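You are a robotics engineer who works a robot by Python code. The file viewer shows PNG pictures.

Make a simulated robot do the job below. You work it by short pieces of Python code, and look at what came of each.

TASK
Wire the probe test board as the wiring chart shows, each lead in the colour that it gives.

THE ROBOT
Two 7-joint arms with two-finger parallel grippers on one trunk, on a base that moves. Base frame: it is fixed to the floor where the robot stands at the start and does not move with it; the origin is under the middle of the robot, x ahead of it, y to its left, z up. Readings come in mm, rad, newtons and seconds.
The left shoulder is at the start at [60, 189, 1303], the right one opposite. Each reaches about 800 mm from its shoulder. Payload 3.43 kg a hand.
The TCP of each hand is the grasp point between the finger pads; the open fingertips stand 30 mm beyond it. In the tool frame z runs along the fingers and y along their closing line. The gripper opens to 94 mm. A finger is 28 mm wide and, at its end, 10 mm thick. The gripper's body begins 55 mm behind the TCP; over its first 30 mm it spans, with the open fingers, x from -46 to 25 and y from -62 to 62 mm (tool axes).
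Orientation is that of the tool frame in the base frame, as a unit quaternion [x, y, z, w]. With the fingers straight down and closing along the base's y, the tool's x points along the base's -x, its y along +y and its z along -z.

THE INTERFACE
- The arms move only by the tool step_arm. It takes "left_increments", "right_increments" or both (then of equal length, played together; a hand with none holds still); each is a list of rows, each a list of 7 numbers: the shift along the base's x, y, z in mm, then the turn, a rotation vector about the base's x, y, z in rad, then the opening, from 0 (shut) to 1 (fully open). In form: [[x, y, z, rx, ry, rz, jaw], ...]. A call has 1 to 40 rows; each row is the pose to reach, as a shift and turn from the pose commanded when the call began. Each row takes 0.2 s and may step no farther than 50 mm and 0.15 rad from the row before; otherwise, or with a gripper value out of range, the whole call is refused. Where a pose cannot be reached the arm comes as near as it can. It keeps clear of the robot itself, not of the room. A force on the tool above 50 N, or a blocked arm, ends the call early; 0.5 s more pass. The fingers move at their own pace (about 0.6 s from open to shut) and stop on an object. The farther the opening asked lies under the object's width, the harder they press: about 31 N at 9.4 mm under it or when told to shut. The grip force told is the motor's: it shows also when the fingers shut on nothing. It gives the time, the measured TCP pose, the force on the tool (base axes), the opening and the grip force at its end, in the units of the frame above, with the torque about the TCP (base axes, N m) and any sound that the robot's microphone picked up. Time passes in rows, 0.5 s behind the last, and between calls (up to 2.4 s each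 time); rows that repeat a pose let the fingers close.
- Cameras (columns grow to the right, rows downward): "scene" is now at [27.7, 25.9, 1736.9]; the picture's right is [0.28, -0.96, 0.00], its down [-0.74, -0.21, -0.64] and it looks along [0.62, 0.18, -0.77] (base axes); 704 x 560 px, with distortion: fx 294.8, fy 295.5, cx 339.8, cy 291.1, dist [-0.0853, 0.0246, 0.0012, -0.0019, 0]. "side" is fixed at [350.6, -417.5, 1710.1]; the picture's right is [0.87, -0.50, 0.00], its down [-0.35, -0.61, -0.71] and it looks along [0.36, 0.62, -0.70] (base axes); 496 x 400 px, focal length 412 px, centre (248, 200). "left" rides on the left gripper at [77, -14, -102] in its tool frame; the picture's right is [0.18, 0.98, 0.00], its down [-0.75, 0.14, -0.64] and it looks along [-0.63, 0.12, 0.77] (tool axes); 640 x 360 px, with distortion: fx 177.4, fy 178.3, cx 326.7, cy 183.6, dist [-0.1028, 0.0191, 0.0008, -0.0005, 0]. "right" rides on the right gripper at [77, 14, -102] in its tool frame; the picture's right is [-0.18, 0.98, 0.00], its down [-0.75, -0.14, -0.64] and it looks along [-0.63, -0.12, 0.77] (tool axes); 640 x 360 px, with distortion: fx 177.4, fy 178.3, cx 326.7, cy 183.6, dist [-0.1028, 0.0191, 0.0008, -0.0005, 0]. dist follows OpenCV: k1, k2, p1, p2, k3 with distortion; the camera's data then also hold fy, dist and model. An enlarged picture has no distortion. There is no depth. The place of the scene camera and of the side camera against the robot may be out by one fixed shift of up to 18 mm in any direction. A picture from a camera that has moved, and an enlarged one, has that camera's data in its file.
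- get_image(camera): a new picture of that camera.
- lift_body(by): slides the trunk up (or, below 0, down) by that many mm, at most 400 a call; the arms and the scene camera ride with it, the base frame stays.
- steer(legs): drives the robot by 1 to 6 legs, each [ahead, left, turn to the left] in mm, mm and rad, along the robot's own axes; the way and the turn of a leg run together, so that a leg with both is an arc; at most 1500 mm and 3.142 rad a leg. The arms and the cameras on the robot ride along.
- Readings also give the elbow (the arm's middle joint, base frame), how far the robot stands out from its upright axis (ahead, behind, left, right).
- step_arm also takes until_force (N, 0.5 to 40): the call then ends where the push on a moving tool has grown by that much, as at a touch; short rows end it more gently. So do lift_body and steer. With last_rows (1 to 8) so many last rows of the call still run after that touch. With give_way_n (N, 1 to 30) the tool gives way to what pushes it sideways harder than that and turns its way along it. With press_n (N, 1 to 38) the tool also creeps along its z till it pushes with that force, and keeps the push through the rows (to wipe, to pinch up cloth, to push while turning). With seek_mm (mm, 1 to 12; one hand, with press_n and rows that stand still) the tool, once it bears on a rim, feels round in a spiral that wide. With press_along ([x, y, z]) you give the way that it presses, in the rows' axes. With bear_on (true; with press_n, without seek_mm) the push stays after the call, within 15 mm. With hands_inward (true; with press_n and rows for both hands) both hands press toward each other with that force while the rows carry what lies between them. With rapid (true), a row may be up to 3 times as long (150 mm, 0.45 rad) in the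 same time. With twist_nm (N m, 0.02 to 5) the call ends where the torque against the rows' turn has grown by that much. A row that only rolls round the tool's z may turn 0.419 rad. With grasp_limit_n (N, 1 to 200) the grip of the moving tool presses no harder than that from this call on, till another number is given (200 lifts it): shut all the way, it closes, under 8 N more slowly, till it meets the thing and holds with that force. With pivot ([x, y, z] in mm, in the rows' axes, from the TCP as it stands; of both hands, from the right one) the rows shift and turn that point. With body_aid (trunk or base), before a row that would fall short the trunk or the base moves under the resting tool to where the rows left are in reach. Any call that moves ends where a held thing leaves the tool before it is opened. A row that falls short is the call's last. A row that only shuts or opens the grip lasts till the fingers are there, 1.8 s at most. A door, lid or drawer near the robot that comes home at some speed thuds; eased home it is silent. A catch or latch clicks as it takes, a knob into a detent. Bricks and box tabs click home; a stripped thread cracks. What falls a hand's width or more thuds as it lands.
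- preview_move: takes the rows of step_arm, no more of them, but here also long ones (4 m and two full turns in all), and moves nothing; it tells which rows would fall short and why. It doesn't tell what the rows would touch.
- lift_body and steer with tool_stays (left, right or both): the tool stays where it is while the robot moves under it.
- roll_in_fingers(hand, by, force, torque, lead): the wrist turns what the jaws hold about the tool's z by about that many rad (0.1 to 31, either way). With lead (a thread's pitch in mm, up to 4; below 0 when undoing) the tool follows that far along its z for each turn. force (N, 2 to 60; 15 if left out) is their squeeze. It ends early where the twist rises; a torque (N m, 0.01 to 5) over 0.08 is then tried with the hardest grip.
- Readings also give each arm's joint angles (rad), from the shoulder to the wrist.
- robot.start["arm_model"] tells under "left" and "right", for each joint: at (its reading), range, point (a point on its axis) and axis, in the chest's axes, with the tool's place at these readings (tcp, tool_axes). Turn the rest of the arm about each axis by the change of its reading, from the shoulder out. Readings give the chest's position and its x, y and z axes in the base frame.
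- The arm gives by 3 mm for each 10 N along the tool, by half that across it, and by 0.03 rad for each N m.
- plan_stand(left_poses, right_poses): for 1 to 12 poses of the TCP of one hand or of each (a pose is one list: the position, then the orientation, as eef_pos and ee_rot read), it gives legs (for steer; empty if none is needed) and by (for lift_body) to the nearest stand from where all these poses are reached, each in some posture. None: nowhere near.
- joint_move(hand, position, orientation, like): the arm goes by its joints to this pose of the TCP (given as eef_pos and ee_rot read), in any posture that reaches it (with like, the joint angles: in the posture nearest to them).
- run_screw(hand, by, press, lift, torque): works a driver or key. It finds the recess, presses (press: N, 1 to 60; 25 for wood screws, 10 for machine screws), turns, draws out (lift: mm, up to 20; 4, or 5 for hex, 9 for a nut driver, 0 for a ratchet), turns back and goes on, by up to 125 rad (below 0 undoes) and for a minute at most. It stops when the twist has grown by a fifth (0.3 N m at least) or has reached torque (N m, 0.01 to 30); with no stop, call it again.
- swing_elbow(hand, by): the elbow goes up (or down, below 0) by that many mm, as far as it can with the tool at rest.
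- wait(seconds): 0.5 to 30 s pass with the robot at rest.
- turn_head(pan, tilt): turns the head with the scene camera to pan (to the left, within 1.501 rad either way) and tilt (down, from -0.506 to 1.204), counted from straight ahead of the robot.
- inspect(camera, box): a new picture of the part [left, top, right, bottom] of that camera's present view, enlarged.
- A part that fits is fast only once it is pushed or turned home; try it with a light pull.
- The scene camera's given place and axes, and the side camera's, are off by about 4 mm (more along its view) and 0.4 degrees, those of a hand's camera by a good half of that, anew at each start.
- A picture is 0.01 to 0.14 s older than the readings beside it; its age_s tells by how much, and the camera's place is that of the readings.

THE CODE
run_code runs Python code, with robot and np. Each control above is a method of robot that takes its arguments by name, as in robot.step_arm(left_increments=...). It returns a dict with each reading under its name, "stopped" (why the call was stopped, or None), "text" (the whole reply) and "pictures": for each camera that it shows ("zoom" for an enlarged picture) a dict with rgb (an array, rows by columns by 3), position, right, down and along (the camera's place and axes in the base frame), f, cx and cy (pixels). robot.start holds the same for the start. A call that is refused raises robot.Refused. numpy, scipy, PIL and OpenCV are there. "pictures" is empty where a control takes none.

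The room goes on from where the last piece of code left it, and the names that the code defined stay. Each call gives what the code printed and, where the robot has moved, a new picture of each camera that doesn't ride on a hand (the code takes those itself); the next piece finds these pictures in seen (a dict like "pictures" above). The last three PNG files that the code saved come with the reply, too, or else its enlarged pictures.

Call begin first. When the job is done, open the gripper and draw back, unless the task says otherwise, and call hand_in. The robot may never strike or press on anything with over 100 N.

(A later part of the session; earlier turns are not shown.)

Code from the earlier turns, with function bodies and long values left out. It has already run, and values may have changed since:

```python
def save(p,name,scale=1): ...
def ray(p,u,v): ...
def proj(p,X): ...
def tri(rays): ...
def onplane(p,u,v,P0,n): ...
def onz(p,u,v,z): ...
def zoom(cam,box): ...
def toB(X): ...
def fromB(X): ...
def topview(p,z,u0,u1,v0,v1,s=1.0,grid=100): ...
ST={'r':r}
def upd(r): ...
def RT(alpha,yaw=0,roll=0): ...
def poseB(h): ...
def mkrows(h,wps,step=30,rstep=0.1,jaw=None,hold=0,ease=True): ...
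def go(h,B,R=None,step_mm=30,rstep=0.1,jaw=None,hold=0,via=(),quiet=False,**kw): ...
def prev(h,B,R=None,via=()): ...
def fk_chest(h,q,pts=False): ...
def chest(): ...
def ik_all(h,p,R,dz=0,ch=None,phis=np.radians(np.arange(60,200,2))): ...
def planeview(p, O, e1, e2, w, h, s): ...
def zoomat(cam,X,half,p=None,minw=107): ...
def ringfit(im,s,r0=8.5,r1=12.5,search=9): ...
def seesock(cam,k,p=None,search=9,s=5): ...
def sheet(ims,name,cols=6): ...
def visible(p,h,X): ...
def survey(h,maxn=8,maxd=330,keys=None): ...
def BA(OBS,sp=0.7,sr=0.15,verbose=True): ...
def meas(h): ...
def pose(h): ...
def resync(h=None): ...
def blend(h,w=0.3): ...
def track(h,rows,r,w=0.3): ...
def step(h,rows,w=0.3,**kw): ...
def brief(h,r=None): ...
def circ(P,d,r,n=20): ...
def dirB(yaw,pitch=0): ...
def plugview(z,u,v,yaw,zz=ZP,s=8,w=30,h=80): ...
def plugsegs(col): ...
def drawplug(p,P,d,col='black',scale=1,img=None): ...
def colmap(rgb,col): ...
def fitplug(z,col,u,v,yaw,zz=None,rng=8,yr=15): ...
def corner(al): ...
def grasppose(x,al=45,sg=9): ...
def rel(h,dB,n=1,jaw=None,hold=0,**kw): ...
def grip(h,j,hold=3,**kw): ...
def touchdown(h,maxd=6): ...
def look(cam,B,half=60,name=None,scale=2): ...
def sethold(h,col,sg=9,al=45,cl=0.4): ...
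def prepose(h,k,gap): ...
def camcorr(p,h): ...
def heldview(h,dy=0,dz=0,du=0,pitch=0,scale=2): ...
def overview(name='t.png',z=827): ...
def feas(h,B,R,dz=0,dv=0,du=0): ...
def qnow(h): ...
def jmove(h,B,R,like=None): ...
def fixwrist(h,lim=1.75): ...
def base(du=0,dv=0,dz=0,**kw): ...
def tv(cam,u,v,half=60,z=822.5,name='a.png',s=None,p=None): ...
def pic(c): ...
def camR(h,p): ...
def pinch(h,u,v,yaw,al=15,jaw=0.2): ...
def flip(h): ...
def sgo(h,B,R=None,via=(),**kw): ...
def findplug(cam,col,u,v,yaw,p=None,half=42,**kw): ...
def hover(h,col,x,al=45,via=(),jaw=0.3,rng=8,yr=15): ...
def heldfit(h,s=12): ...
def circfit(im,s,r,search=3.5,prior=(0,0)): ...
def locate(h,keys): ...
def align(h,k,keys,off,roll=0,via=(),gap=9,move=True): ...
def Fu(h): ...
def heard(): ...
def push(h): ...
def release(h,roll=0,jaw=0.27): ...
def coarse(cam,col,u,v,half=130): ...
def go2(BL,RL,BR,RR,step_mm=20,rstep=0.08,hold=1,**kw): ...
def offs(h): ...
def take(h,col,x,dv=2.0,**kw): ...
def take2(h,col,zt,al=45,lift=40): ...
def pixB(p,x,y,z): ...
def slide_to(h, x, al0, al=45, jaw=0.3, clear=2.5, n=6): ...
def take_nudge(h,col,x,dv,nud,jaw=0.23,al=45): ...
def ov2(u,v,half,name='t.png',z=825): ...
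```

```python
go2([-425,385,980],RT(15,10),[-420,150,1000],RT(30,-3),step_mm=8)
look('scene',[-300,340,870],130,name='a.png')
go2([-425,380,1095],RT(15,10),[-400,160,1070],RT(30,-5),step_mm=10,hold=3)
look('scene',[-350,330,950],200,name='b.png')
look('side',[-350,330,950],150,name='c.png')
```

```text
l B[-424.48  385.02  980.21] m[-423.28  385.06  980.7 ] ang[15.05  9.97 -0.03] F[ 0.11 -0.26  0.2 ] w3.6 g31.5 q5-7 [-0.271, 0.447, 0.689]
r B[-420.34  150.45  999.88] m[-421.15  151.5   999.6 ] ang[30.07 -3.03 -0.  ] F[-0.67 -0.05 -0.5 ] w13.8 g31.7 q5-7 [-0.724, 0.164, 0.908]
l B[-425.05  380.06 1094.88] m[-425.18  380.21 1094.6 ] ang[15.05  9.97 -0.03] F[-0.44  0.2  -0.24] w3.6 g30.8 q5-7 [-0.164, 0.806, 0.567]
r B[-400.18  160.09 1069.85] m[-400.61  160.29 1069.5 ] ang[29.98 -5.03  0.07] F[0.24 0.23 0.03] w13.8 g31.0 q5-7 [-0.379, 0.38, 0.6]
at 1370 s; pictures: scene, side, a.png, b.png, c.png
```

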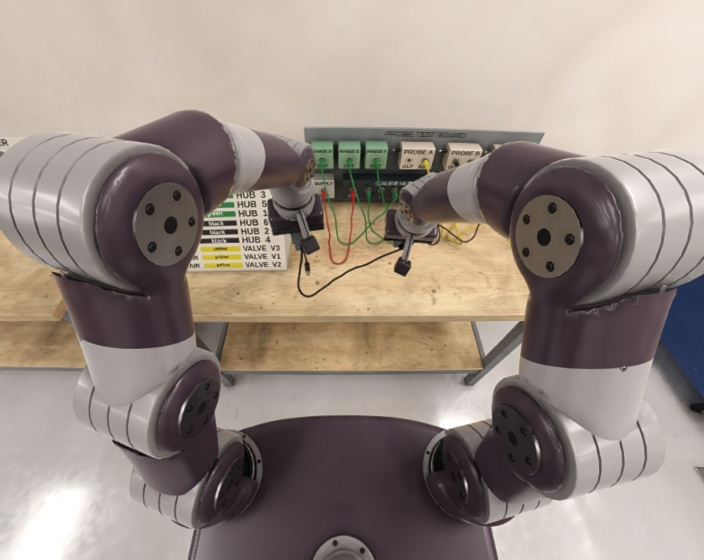

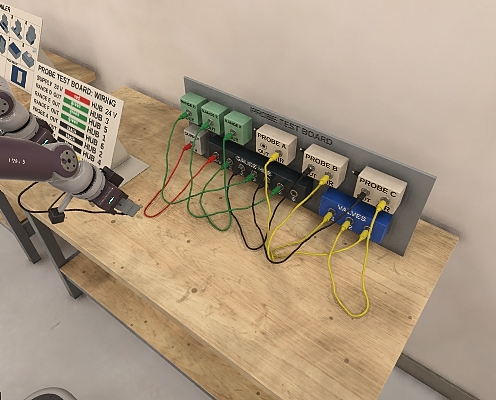

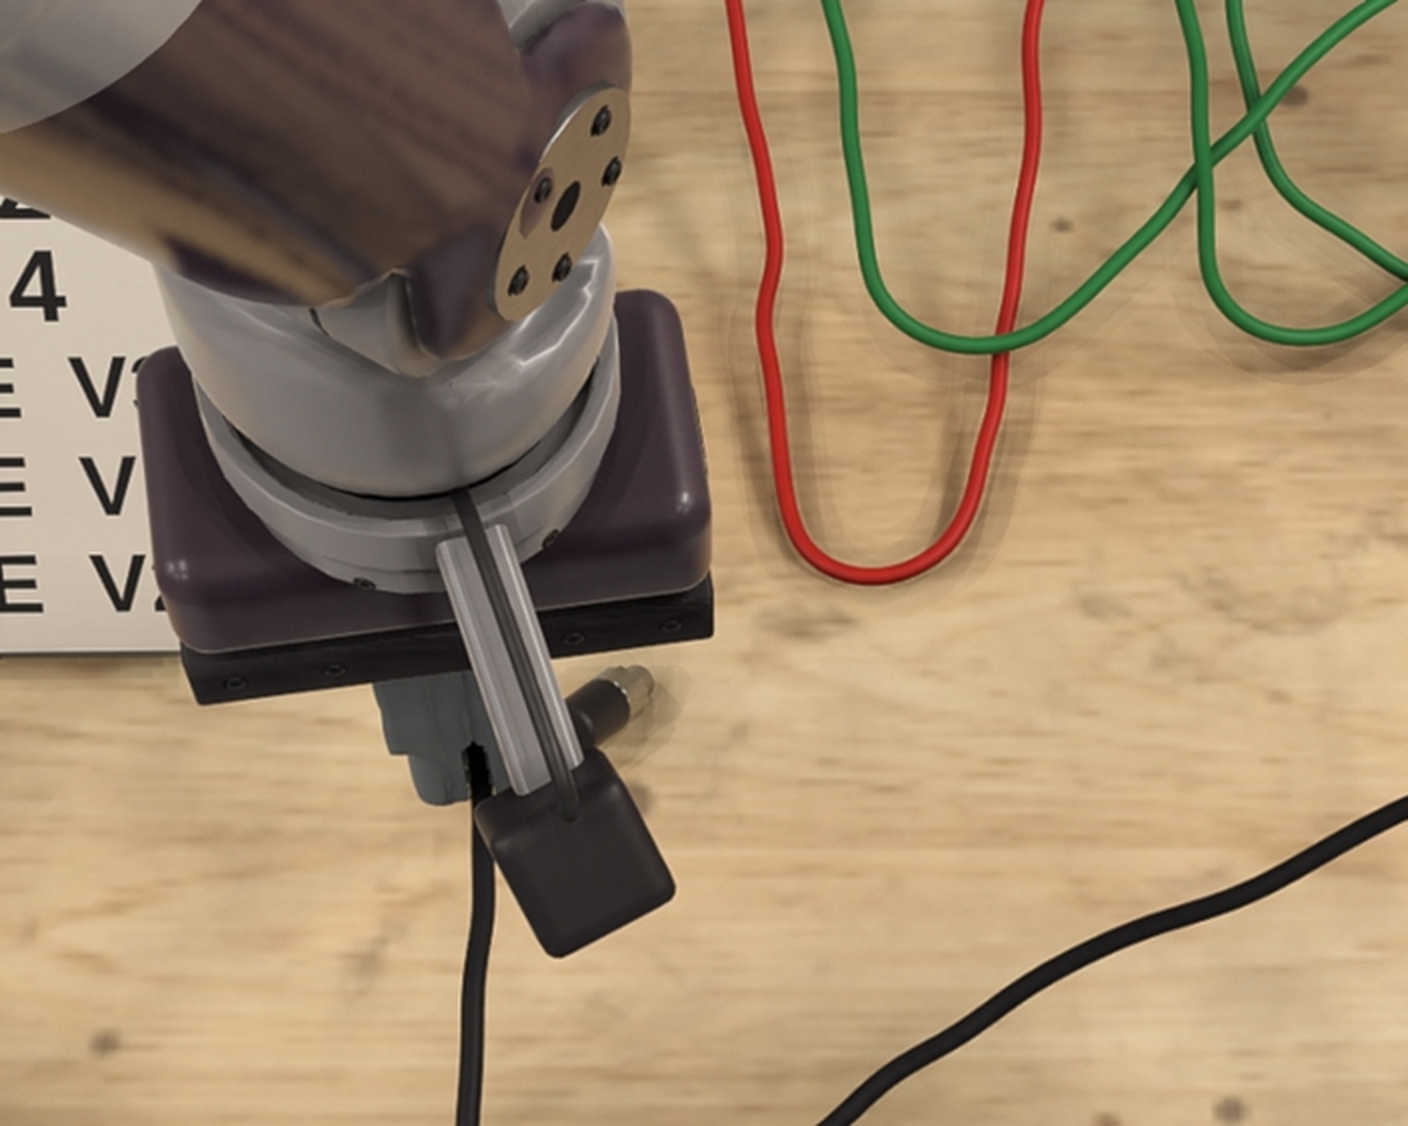

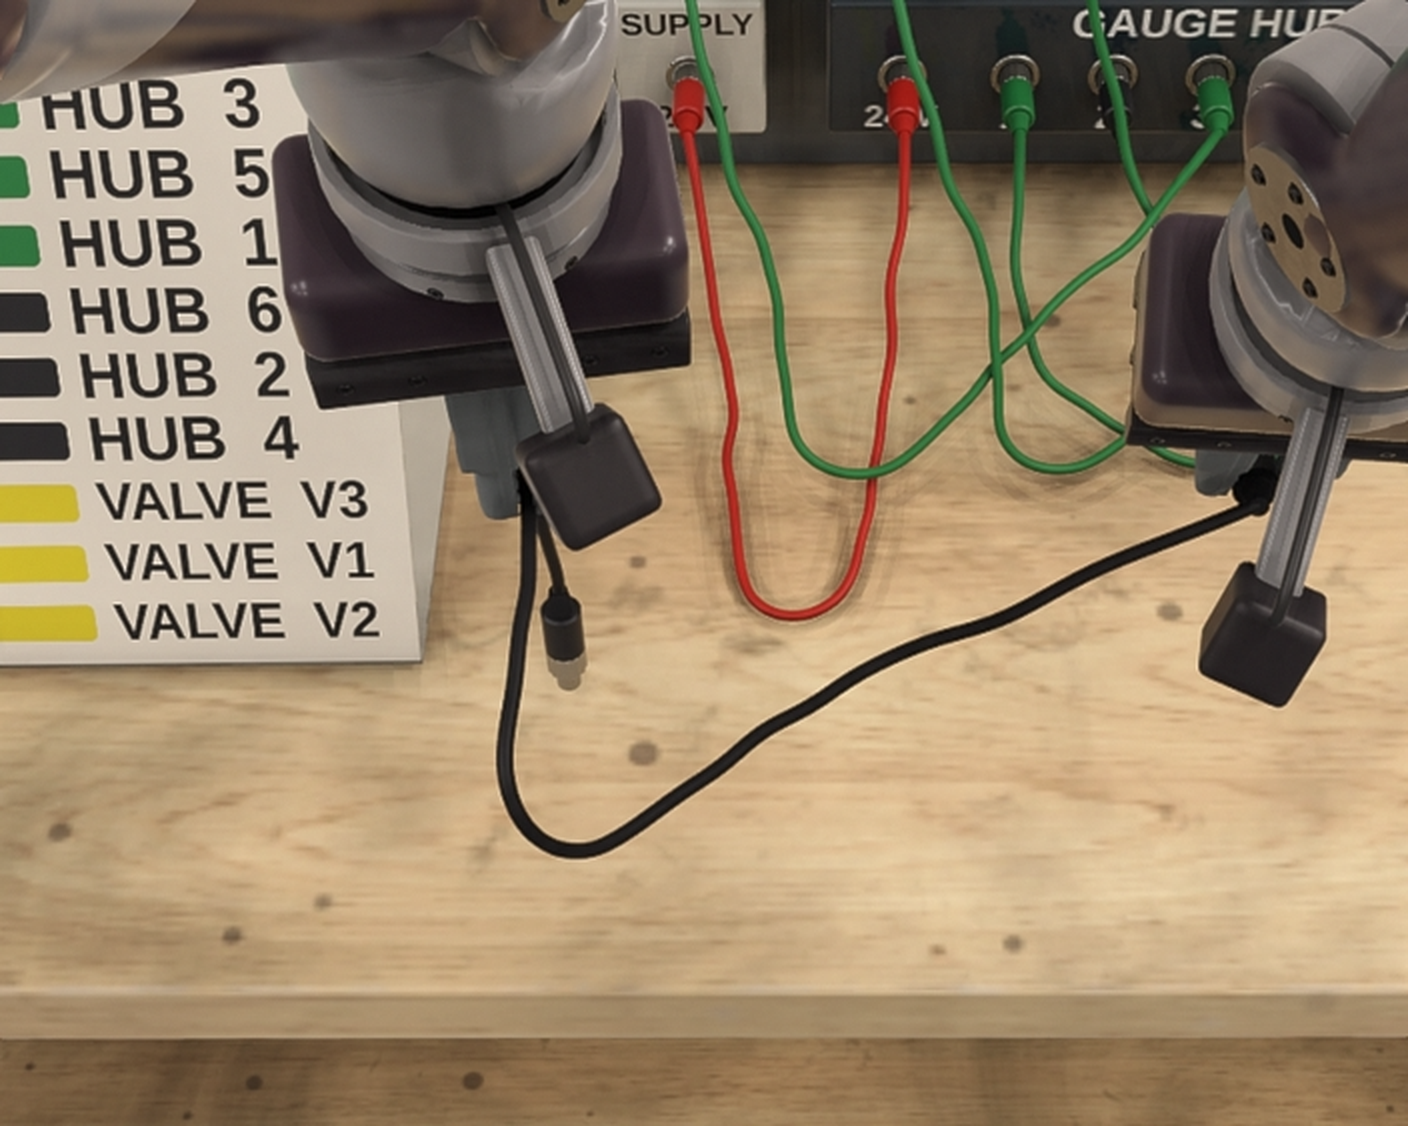

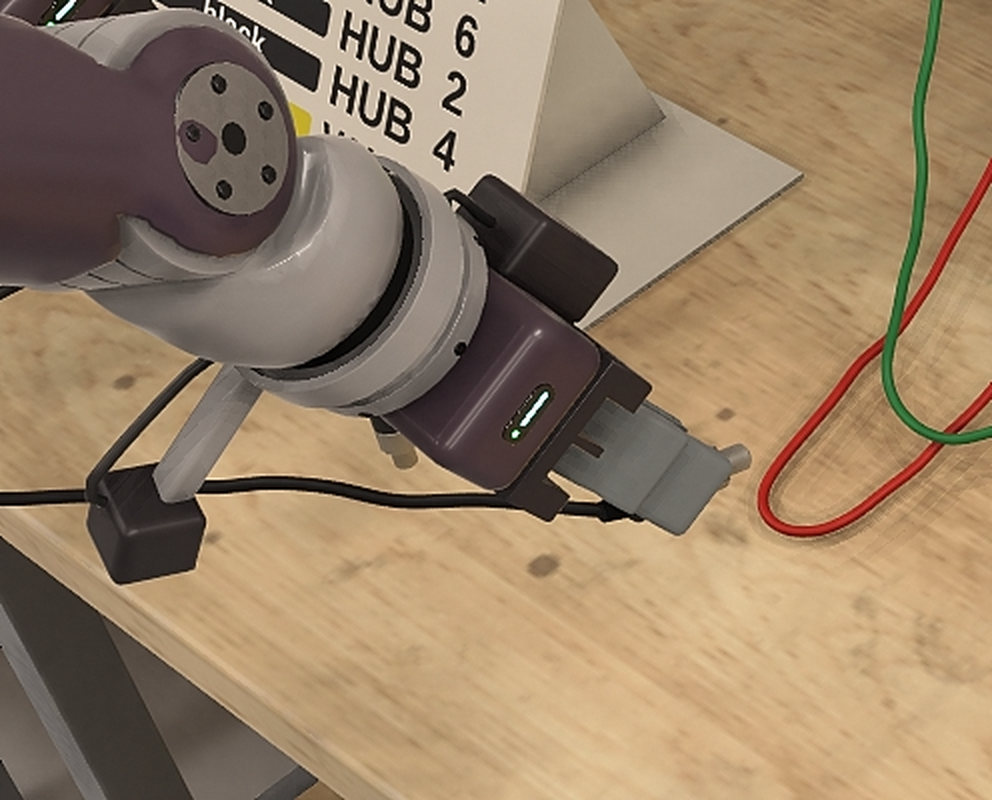

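```python
base(dv=-240)
go2([-285,160,1045],RT(15,15),[-260,-60,1030],RT(32,-8),step_mm=12,hold=3)
look('side',[-220,150,900],150,name='a.png')
go2([-340,145,975],RT(15,15),[-245,-60,1000],RT(32,-8),step_mm=7)
go2([-400,130,859],RT(15,15),[-240,-62,960],RT(32,-8),step_mm=8,hold=2)
look('side',[-280,120,850],150,name='b.png')
tv('scene',-330,60,170,z=825,name='c.png')
```

```text
steer None
base [-897.47   52.54 1107.8 ] 0.393
l B[-423.12  139.97 1095.6 ] m[-423.12  139.97 1095.6 ] ang[15.06  9.79 -0.06] F[ 0.21  0.09 -0.24] w3.6 g31.1 q5-7 [-0.164, 0.806, 0.567]
r B[-400.48  -79.91 1070.2 ] m[-400.48  -79.91 1070.2 ] ang[30.04 -5.1   0.2 ] F[-0.12  0.23 -0.39] w13.8 g30.6 q5-7 [-0.379, 0.38, 0.6]
l B[-284.97  159.68 1044.79] m[-284.89  158.93 1044.3 ] ang[14.9 15.  -0. ] F[ 0.4   0.23 -0.45] w3.6 g30.8 q5-7 [-0.138, 0.951, 0.517]
r B[-260.33  -60.23 1029.73] m[-261.1   -60.78 1029.1 ] ang[31.98 -7.97 -0.04] F[ 0.16  0.08 -0.35] w13.8 g30.4 q5-7 [-0.37, 0.496, 0.609]
l B[-339.69  144.84  974.76] m[-338.97  144.46  974.2 ] ang[14.95 15.    0.02] F[ 0.12  0.28 -0.8 ] w3.6 g31.2 q5-7 [-0.211, 0.632, 0.661]
r B[-244.71  -60.12 1000.15] m[-244.04  -60.38 1000.5 ] ang[31.98 -7.97 -0.04] F[-0.76 -0.01 -0.3 ] w13.8 g31.1 q5-7 [-0.382, 0.468, 0.621]
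l B[-400.24  129.47  859.36] m[-400.82  128.22  860.2 ] ang[15.07 14.99 -0.06] F[-0.06 -0.05 -0.45] w3.6 g31.0 q5-7 [-0.579, 0.264, 1.124]
r B[-240.1   -62.27  959.91] m[-240.32  -62.9   959.7 ] ang[31.98 -7.97 -0.04] F[-0.18  0.31 -0.45] w13.8 g31.2 q5-7 [-0.44, 0.4, 0.681]
at 1386 s; pictures: scene, side, a.png, b.png, c.png
```

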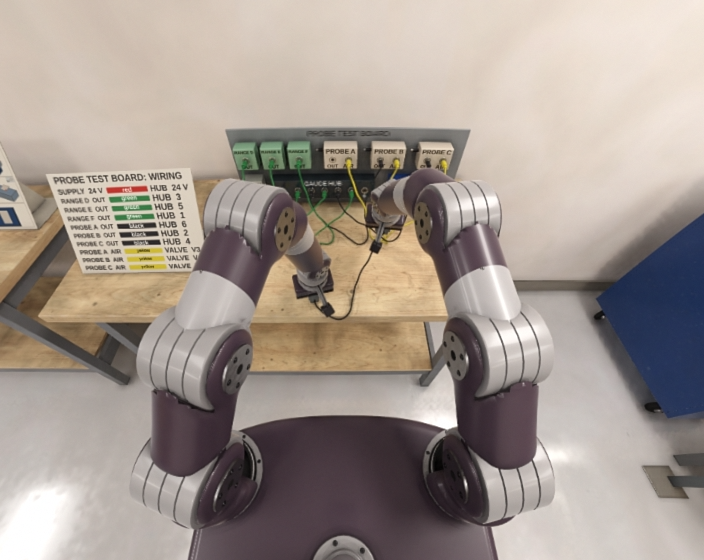

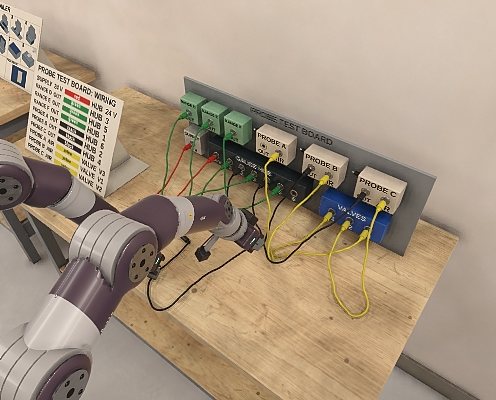

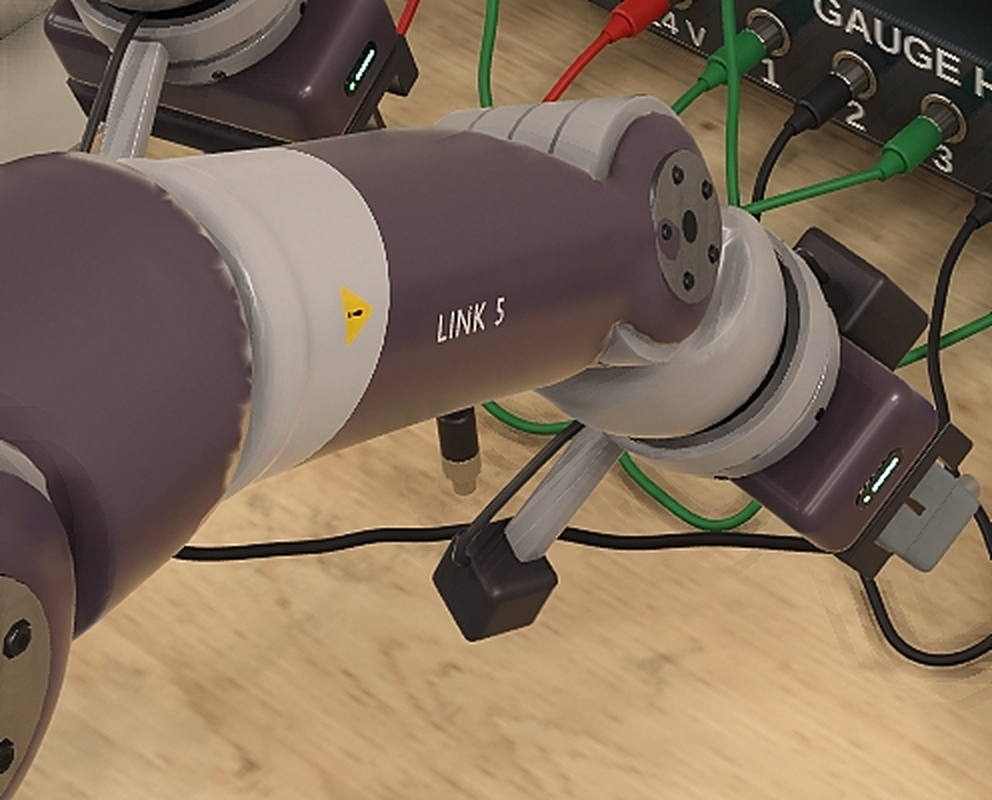

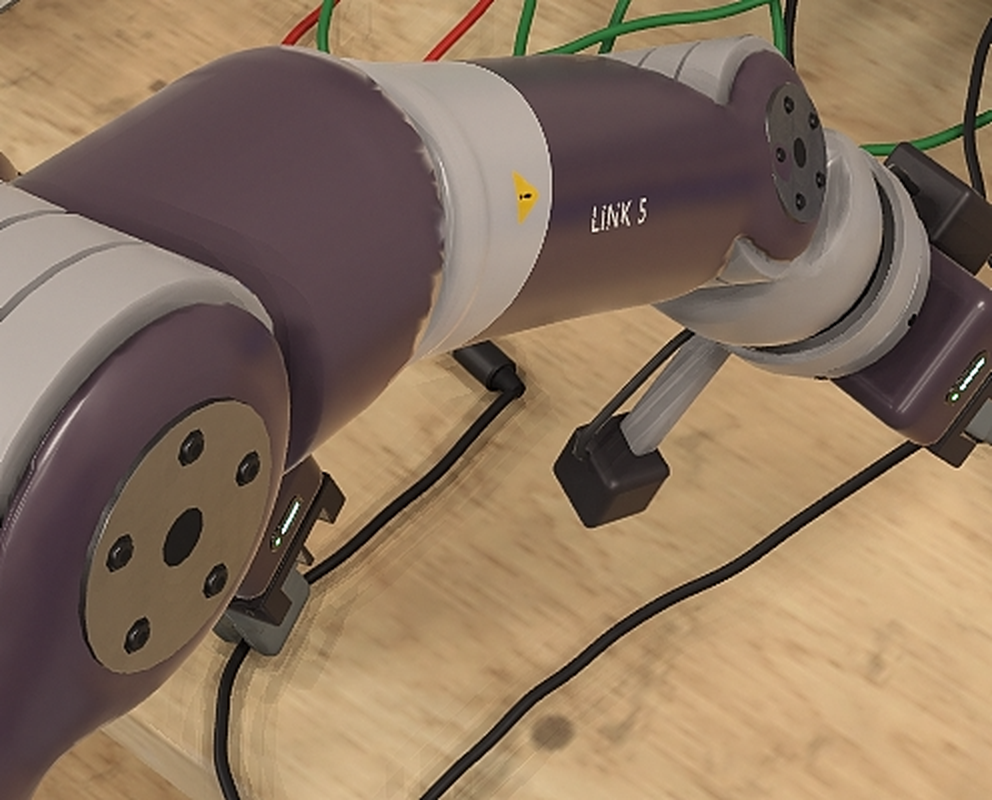

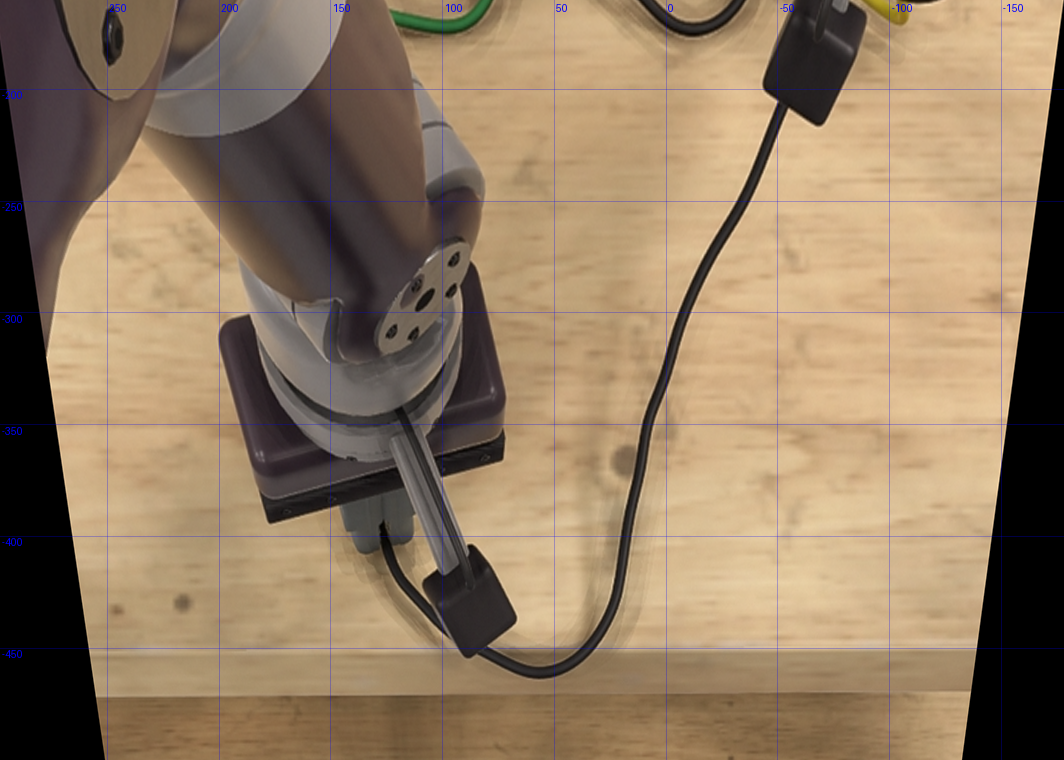

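```python
go2([-365,135,975],RT(15,15),[-240,-75,1000],RT(32,-8),step_mm=10)
go2([-310,150,1050],RT(15,15),[-240,-75,1030],RT(32,-8),step_mm=10)
go2([-272,155,1050],RT(15,15),[-240,-75,1030],RT(32,-8),step_mm=6,hold=6)
go2([-305,150,1005],RT(15,15),[-240,-75,1020],RT(32,-8),step_mm=6,hold=0)
go2([-365,145,982],RT(15,15),[-240,-75,1000],RT(32,-8),step_mm=6,hold=1)
look('right',[-240,150,840],70,name='a.png') if zoomat('right',fromB([-240,150,840]),70) else None
look('left',[-240,150,840],70,name='b.png')
```

```text
l B[-365.39  135.07  975.3 ] m[-366.29  135.23  976.  ] ang[15.07 14.99 -0.06] F[ 0.66 -0.49 -0.1 ] w3.6 g31.0 q5-7 [-0.25, 0.576, 0.735]
r B[-239.92  -74.86 1000.27] m[-239.73  -74.52 1000.9 ] ang[31.98 -7.97 -0.04] F[-0.39  0.38 -1.3 ] w13.8 g31.0 q5-7 [-0.347, 0.468, 0.56]
l B[-310.03  150.04 1049.61] m[-310.09  150.12 1048.7 ] ang[15.07 14.99 -0.06] F[ 0.19  0.46 -0.2 ] w3.6 g30.6 q5-7 [-0.155, 0.892, 0.562]
r B[-239.69  -75.01 1029.94] m[-238.98  -75.05 1029.8 ] ang[31.98 -8.06 -0.01] F[ 0.08  0.18 -0.5 ] w13.8 g30.7 q5-7 [-0.312, 0.532, 0.525]
Traceback (most recent call last):
  File "code168", line 3, in <module>
    go2([-272,155,1050],RT(15,15),[-240,-75,1030],RT(32,-8),step_mm=6,hold=6)
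    ~~~^^^^^^^^^^^^^^^^^^^^^^^^^^^^^^^^^^^^^^^^^^^^^^^^^^^^^^^^^^^^^^^^^^^^^^
  File "code69", line 11, in go2
    if 'every row is in reach' not in t: raise Exception(t)
                                         ^^^^^^^^^^^^^^^^^^
Exception: left hand would fall short: row 6, 7, 8, 9, 10, 11, 12, 13 (row 6: joint 3, 6 at its end (1 is at the shoulder); short by 7.0 mm and 0.017 rad; the last pose is in reach with the trunk moved by 50.0 mm; with body_aid the robot looks for a place from which the rows are in reach)
at 1392 s; pictures: scene, side
```

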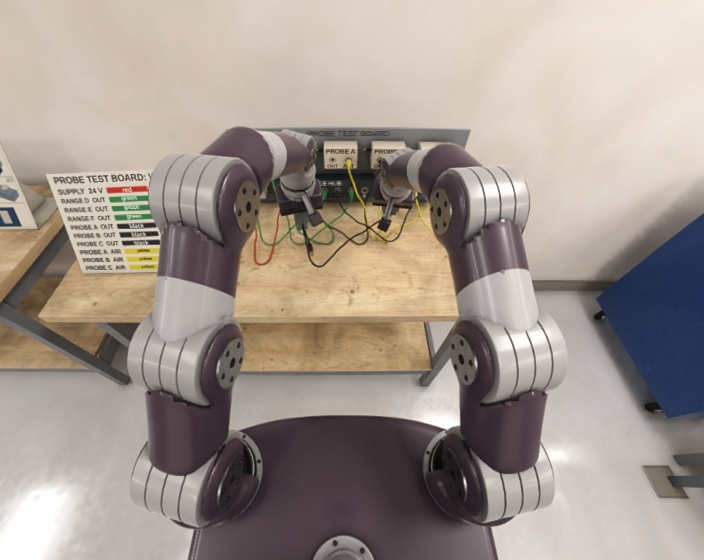

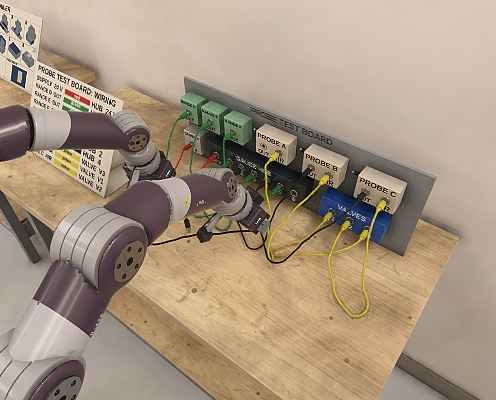

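```python
go2([-280,155,1036],RT(15,15),[-240,-75,1030],RT(32,-8),step_mm=6,hold=6)
look('left',[-215,160,850],70,name='c.png')
go2([-310,150,1003],RT(15,15),[-240,-75,1020],RT(32,-8),step_mm=6,hold=0)
go2([-365,146,982],RT(15,15),[-240,-75,1000],RT(32,-8),step_mm=6,hold=1)
look('left',[-240,150,840],70,name='b.png')
look('side',[-240,150,840],70,name='a.png')
```

```text
l B[-279.79  155.35 1035.88] m[-279.32  156.18 1035.6 ] ang[15.07 14.99 -0.06] F[ 0.06 -0.11 -0.24] w3.6 g31.1 q5-7 [-0.143, 0.939, 0.527]
r B[-239.6   -74.95 1029.91] m[-238.68  -74.85 1029.7 ] ang[31.98 -8.06 -0.01] F[-0.11 -0.06 -0.14] w13.8 g31.1 q5-7 [-0.316, 0.531, 0.531]
l B[-310.1   150.49 1002.76] m[-310.33  151.63 1002.2 ] ang[14.92 15.    0.03] F[ 0.08 -1.12  0.2 ] w3.6 g31.4 q5-7 [-0.169, 0.778, 0.585]
r B[-240.36  -75.45 1019.79] m[-241.2  -76.5 1019.3] ang[31.98 -8.06 -0.01] F[ 0.24 -0.21 -0.4 ] w13.8 g31.4 q5-7 [-0.328, 0.504, 0.545]
l B[-365.41  145.77  982.27] m[-366.37  145.22  982.9 ] ang[14.94 14.99 -0.01] F[ 0.01  0.54 -0.5 ] w3.6 g30.4 q5-7 [-0.227, 0.6, 0.689]
r B[-239.83  -74.79 1000.24] m[-239.43  -74.32 1000.8 ] ang[31.98 -8.06 -0.01] F[-0.56  0.99 -0.3 ] w13.8 g31.1 q5-7 [-0.356, 0.466, 0.576]
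at 1403 s; pictures: scene, side, c.png, b.png, a.png
```

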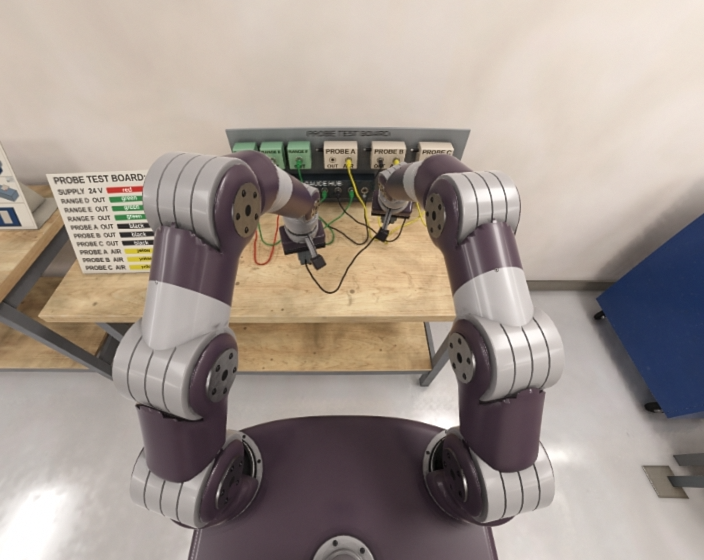

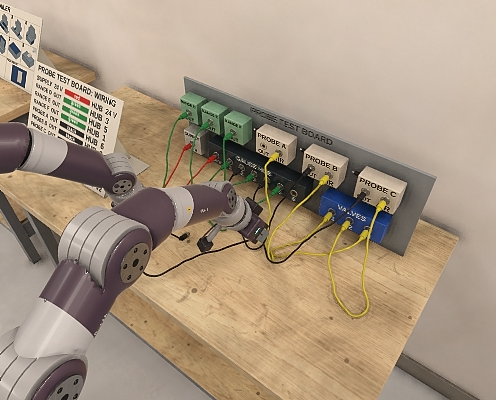

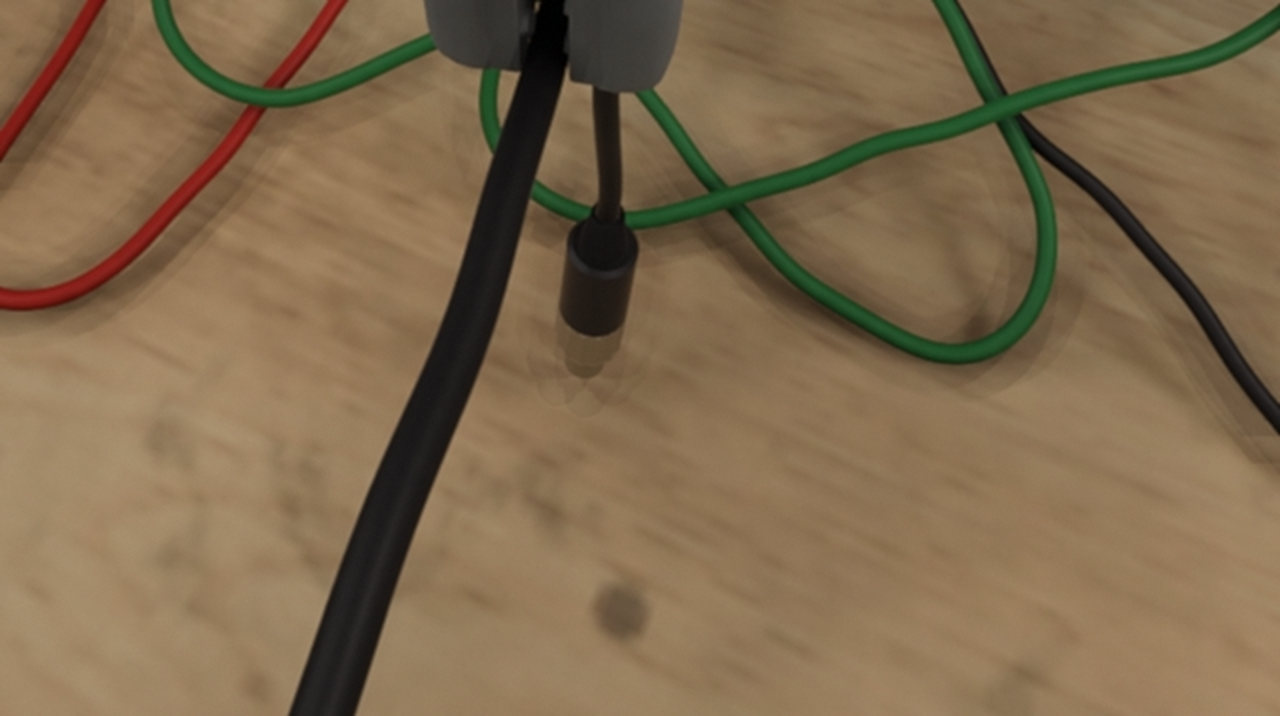

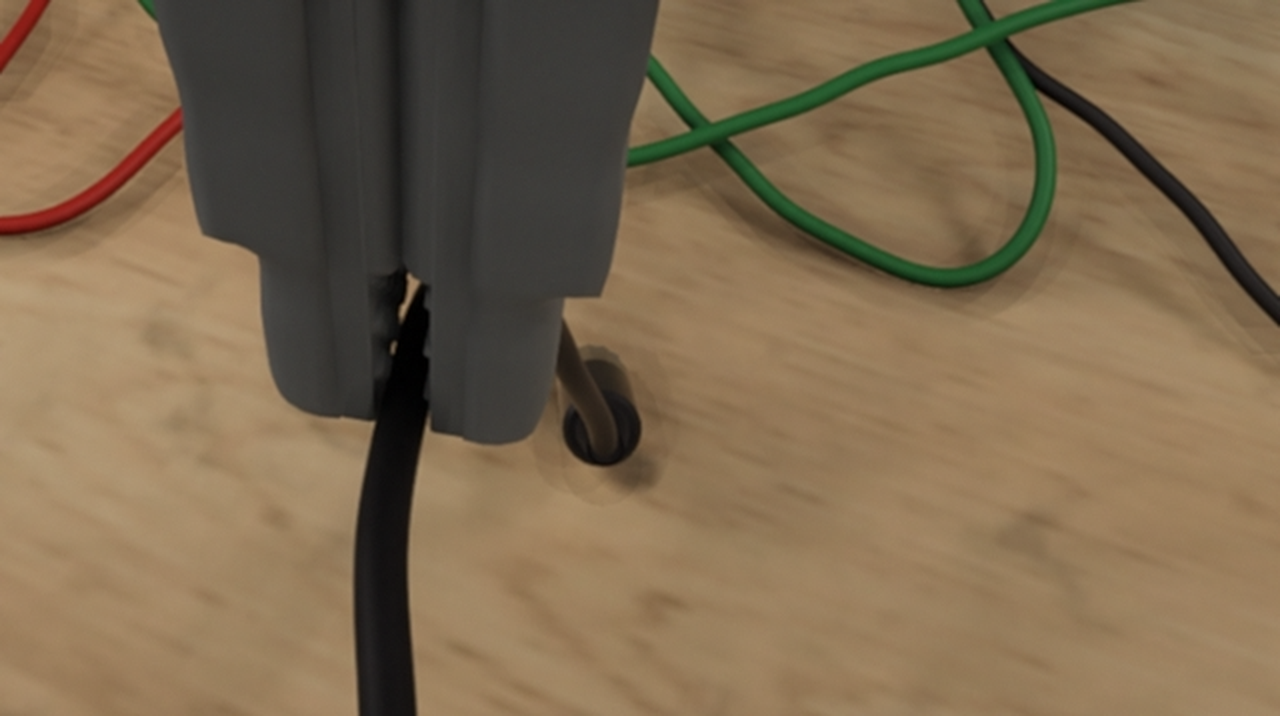

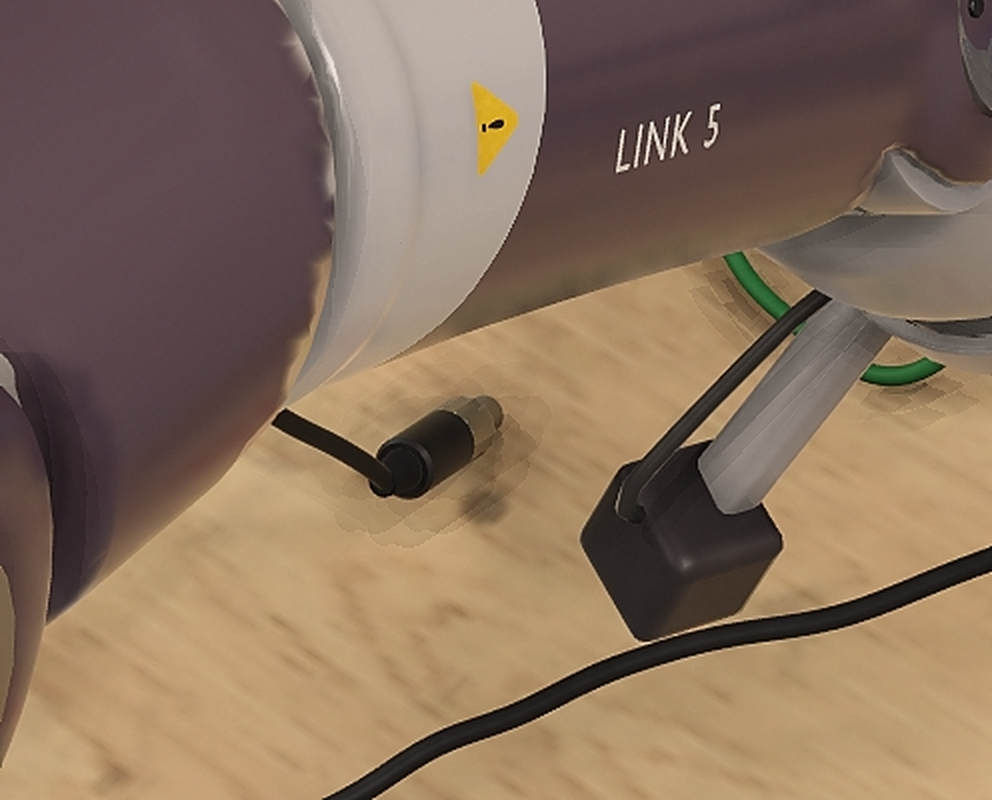

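```python
go2([-402,143,945],RT(15,15),[-240,-70,980],RT(32,-8),step_mm=6,hold=1)
go2([-425,138,900],RT(15,18),[-240,-65,960],RT(32,-8),step_mm=7,hold=0)
go2([-433,134,858],RT(15,22),[-240,-60,945],RT(32,-8),step_mm=7,hold=2)
look('side',[-290,140,830],90,name='a.png')
tv('scene',-360,60,150,z=825,name='c.png')
```

```text
l B[-402.24  142.68  945.09] m[-402.81  141.94  945.3 ] ang[14.92 15.    0.03] F[ 0.09 -0.58 -1.  ] w3.6 g31.2 q5-7 [-0.321, 0.436, 0.826]
r B[-240.28  -69.81  979.7 ] m[-240.95  -69.36  979.  ] ang[31.98 -8.06 -0.01] F[ 0.31  1.28 -0.4 ] w13.8 g30.6 q5-7 [-0.401, 0.426, 0.634]
l B[-424.89  137.64  900.03] m[-424.64  136.81  900.1 ] ang[14.95 17.88  0.14] F[-0.09  0.04 -0.8 ] w3.6 g30.9 q5-7 [-0.552, 0.307, 1.143]
r B[-239.99  -65.13  960.3 ] m[-239.97  -65.43  961.  ] ang[31.98 -8.06 -0.01] F[ 0.33 -0.25 -0.6 ] w13.8 g31.0 q5-7 [-0.454, 0.389, 0.698]
l B[-432.59  134.25  857.97] m[-431.63  134.84  857.9 ] ang[15.   22.   -0.02] F[ 0.34  0.3  -0.61] w3.6 g30.8 q5-7 [-0.754, 0.253, 1.445]
r B[-239.78  -60.03  945.18] m[-239.27  -60.09  945.6 ] ang[32.17 -7.94  0.04] F[-0.01  0.29 -0.58] w13.8 g31.3 q5-7 [-0.503, 0.353, 0.749]
at 1410 s; pictures: scene, side, a.png, c.png
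```

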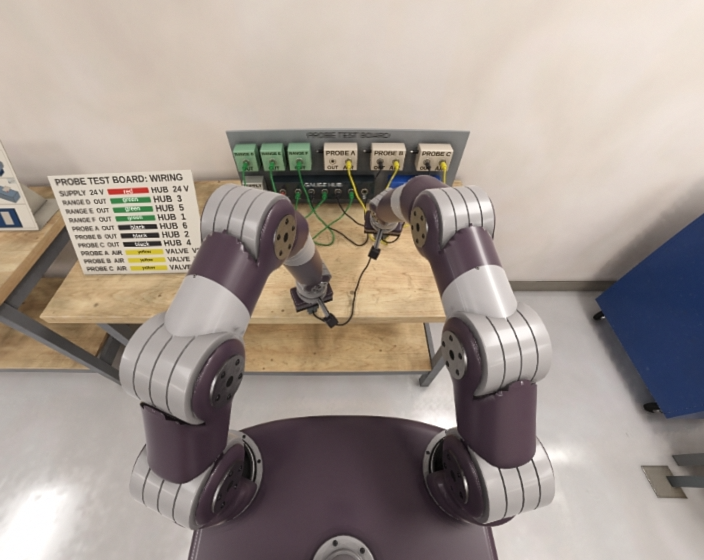

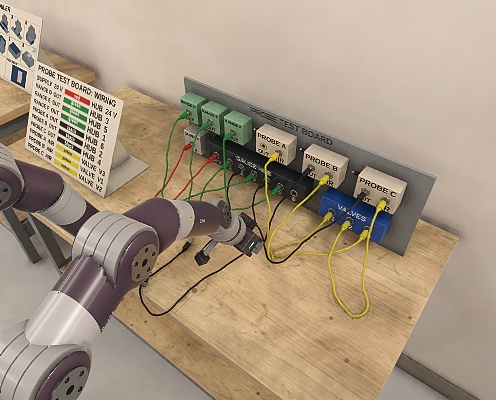

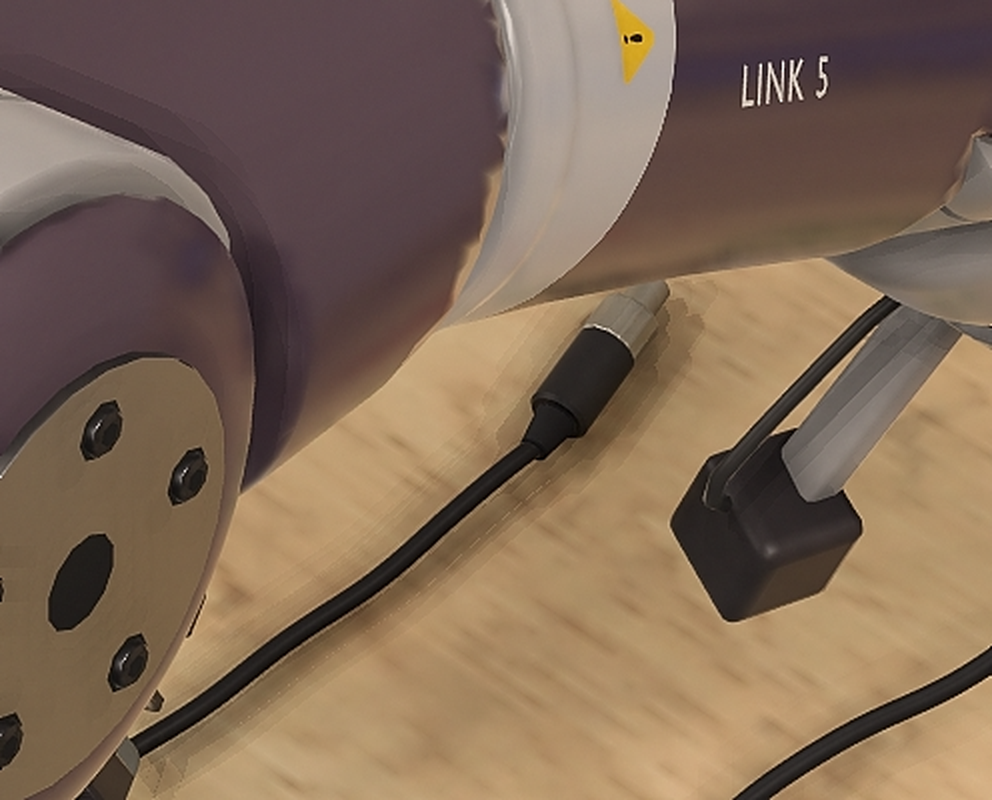

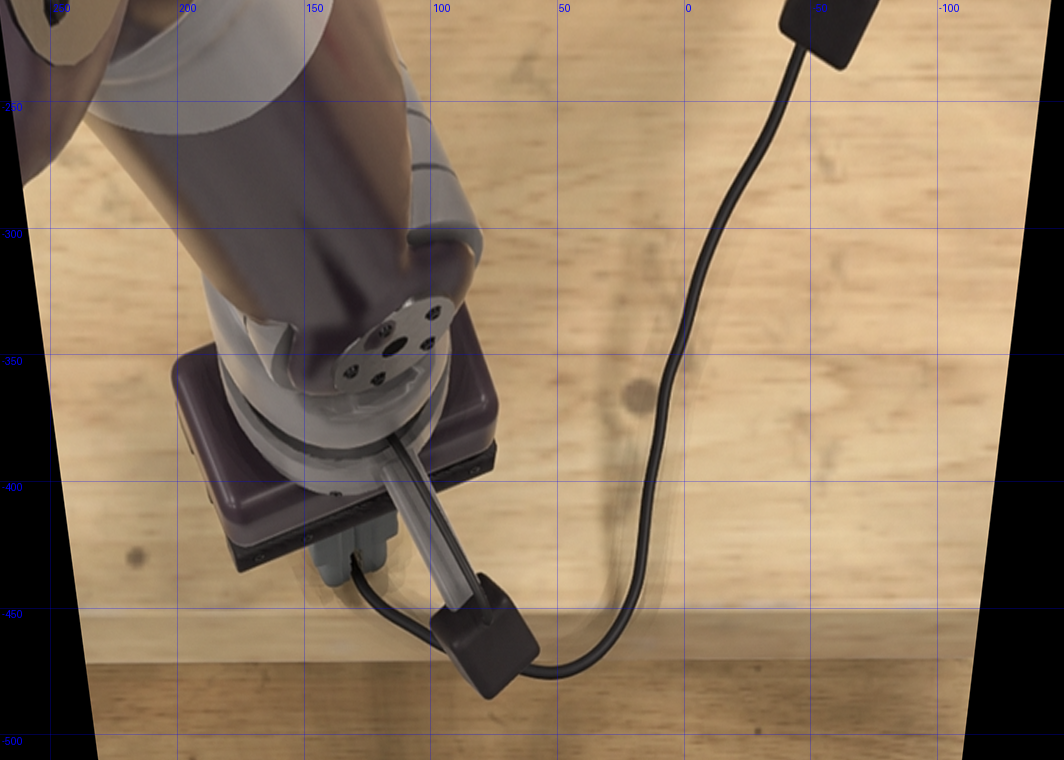

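```python
go2([-433,134,855],RT(15,18),[-280,-55,925],RT(32,-8),step_mm=7,hold=2)
grip('left',0.35,4)
robot.wait(seconds=2)
look('side',[-290,140,830],110,name='a.png')
tv('left',-380,135,90,name='b.png')
tv('scene',-380,60,150,z=825,name='c.png')
```

```text
l B[-432.34  134.08  855.03] m[-430.79  134.28  855.1 ] ang[14.99 18.13  0.01] F[0.01 0.18 0.05] w3.6 g31.2 q5-7 [-0.778, 0.229, 1.407]
r B[-280.04  -55.08  924.64] m[-280.13  -55.26  923.8 ] ang[31.99 -7.91  0.02] F[-0.08 -0.04 -0.33] w13.8 g30.8 q5-7 [-0.745, 0.265, 1.025]
at 1415 s; pictures: scene, side, a.png, b.png, c.png
```

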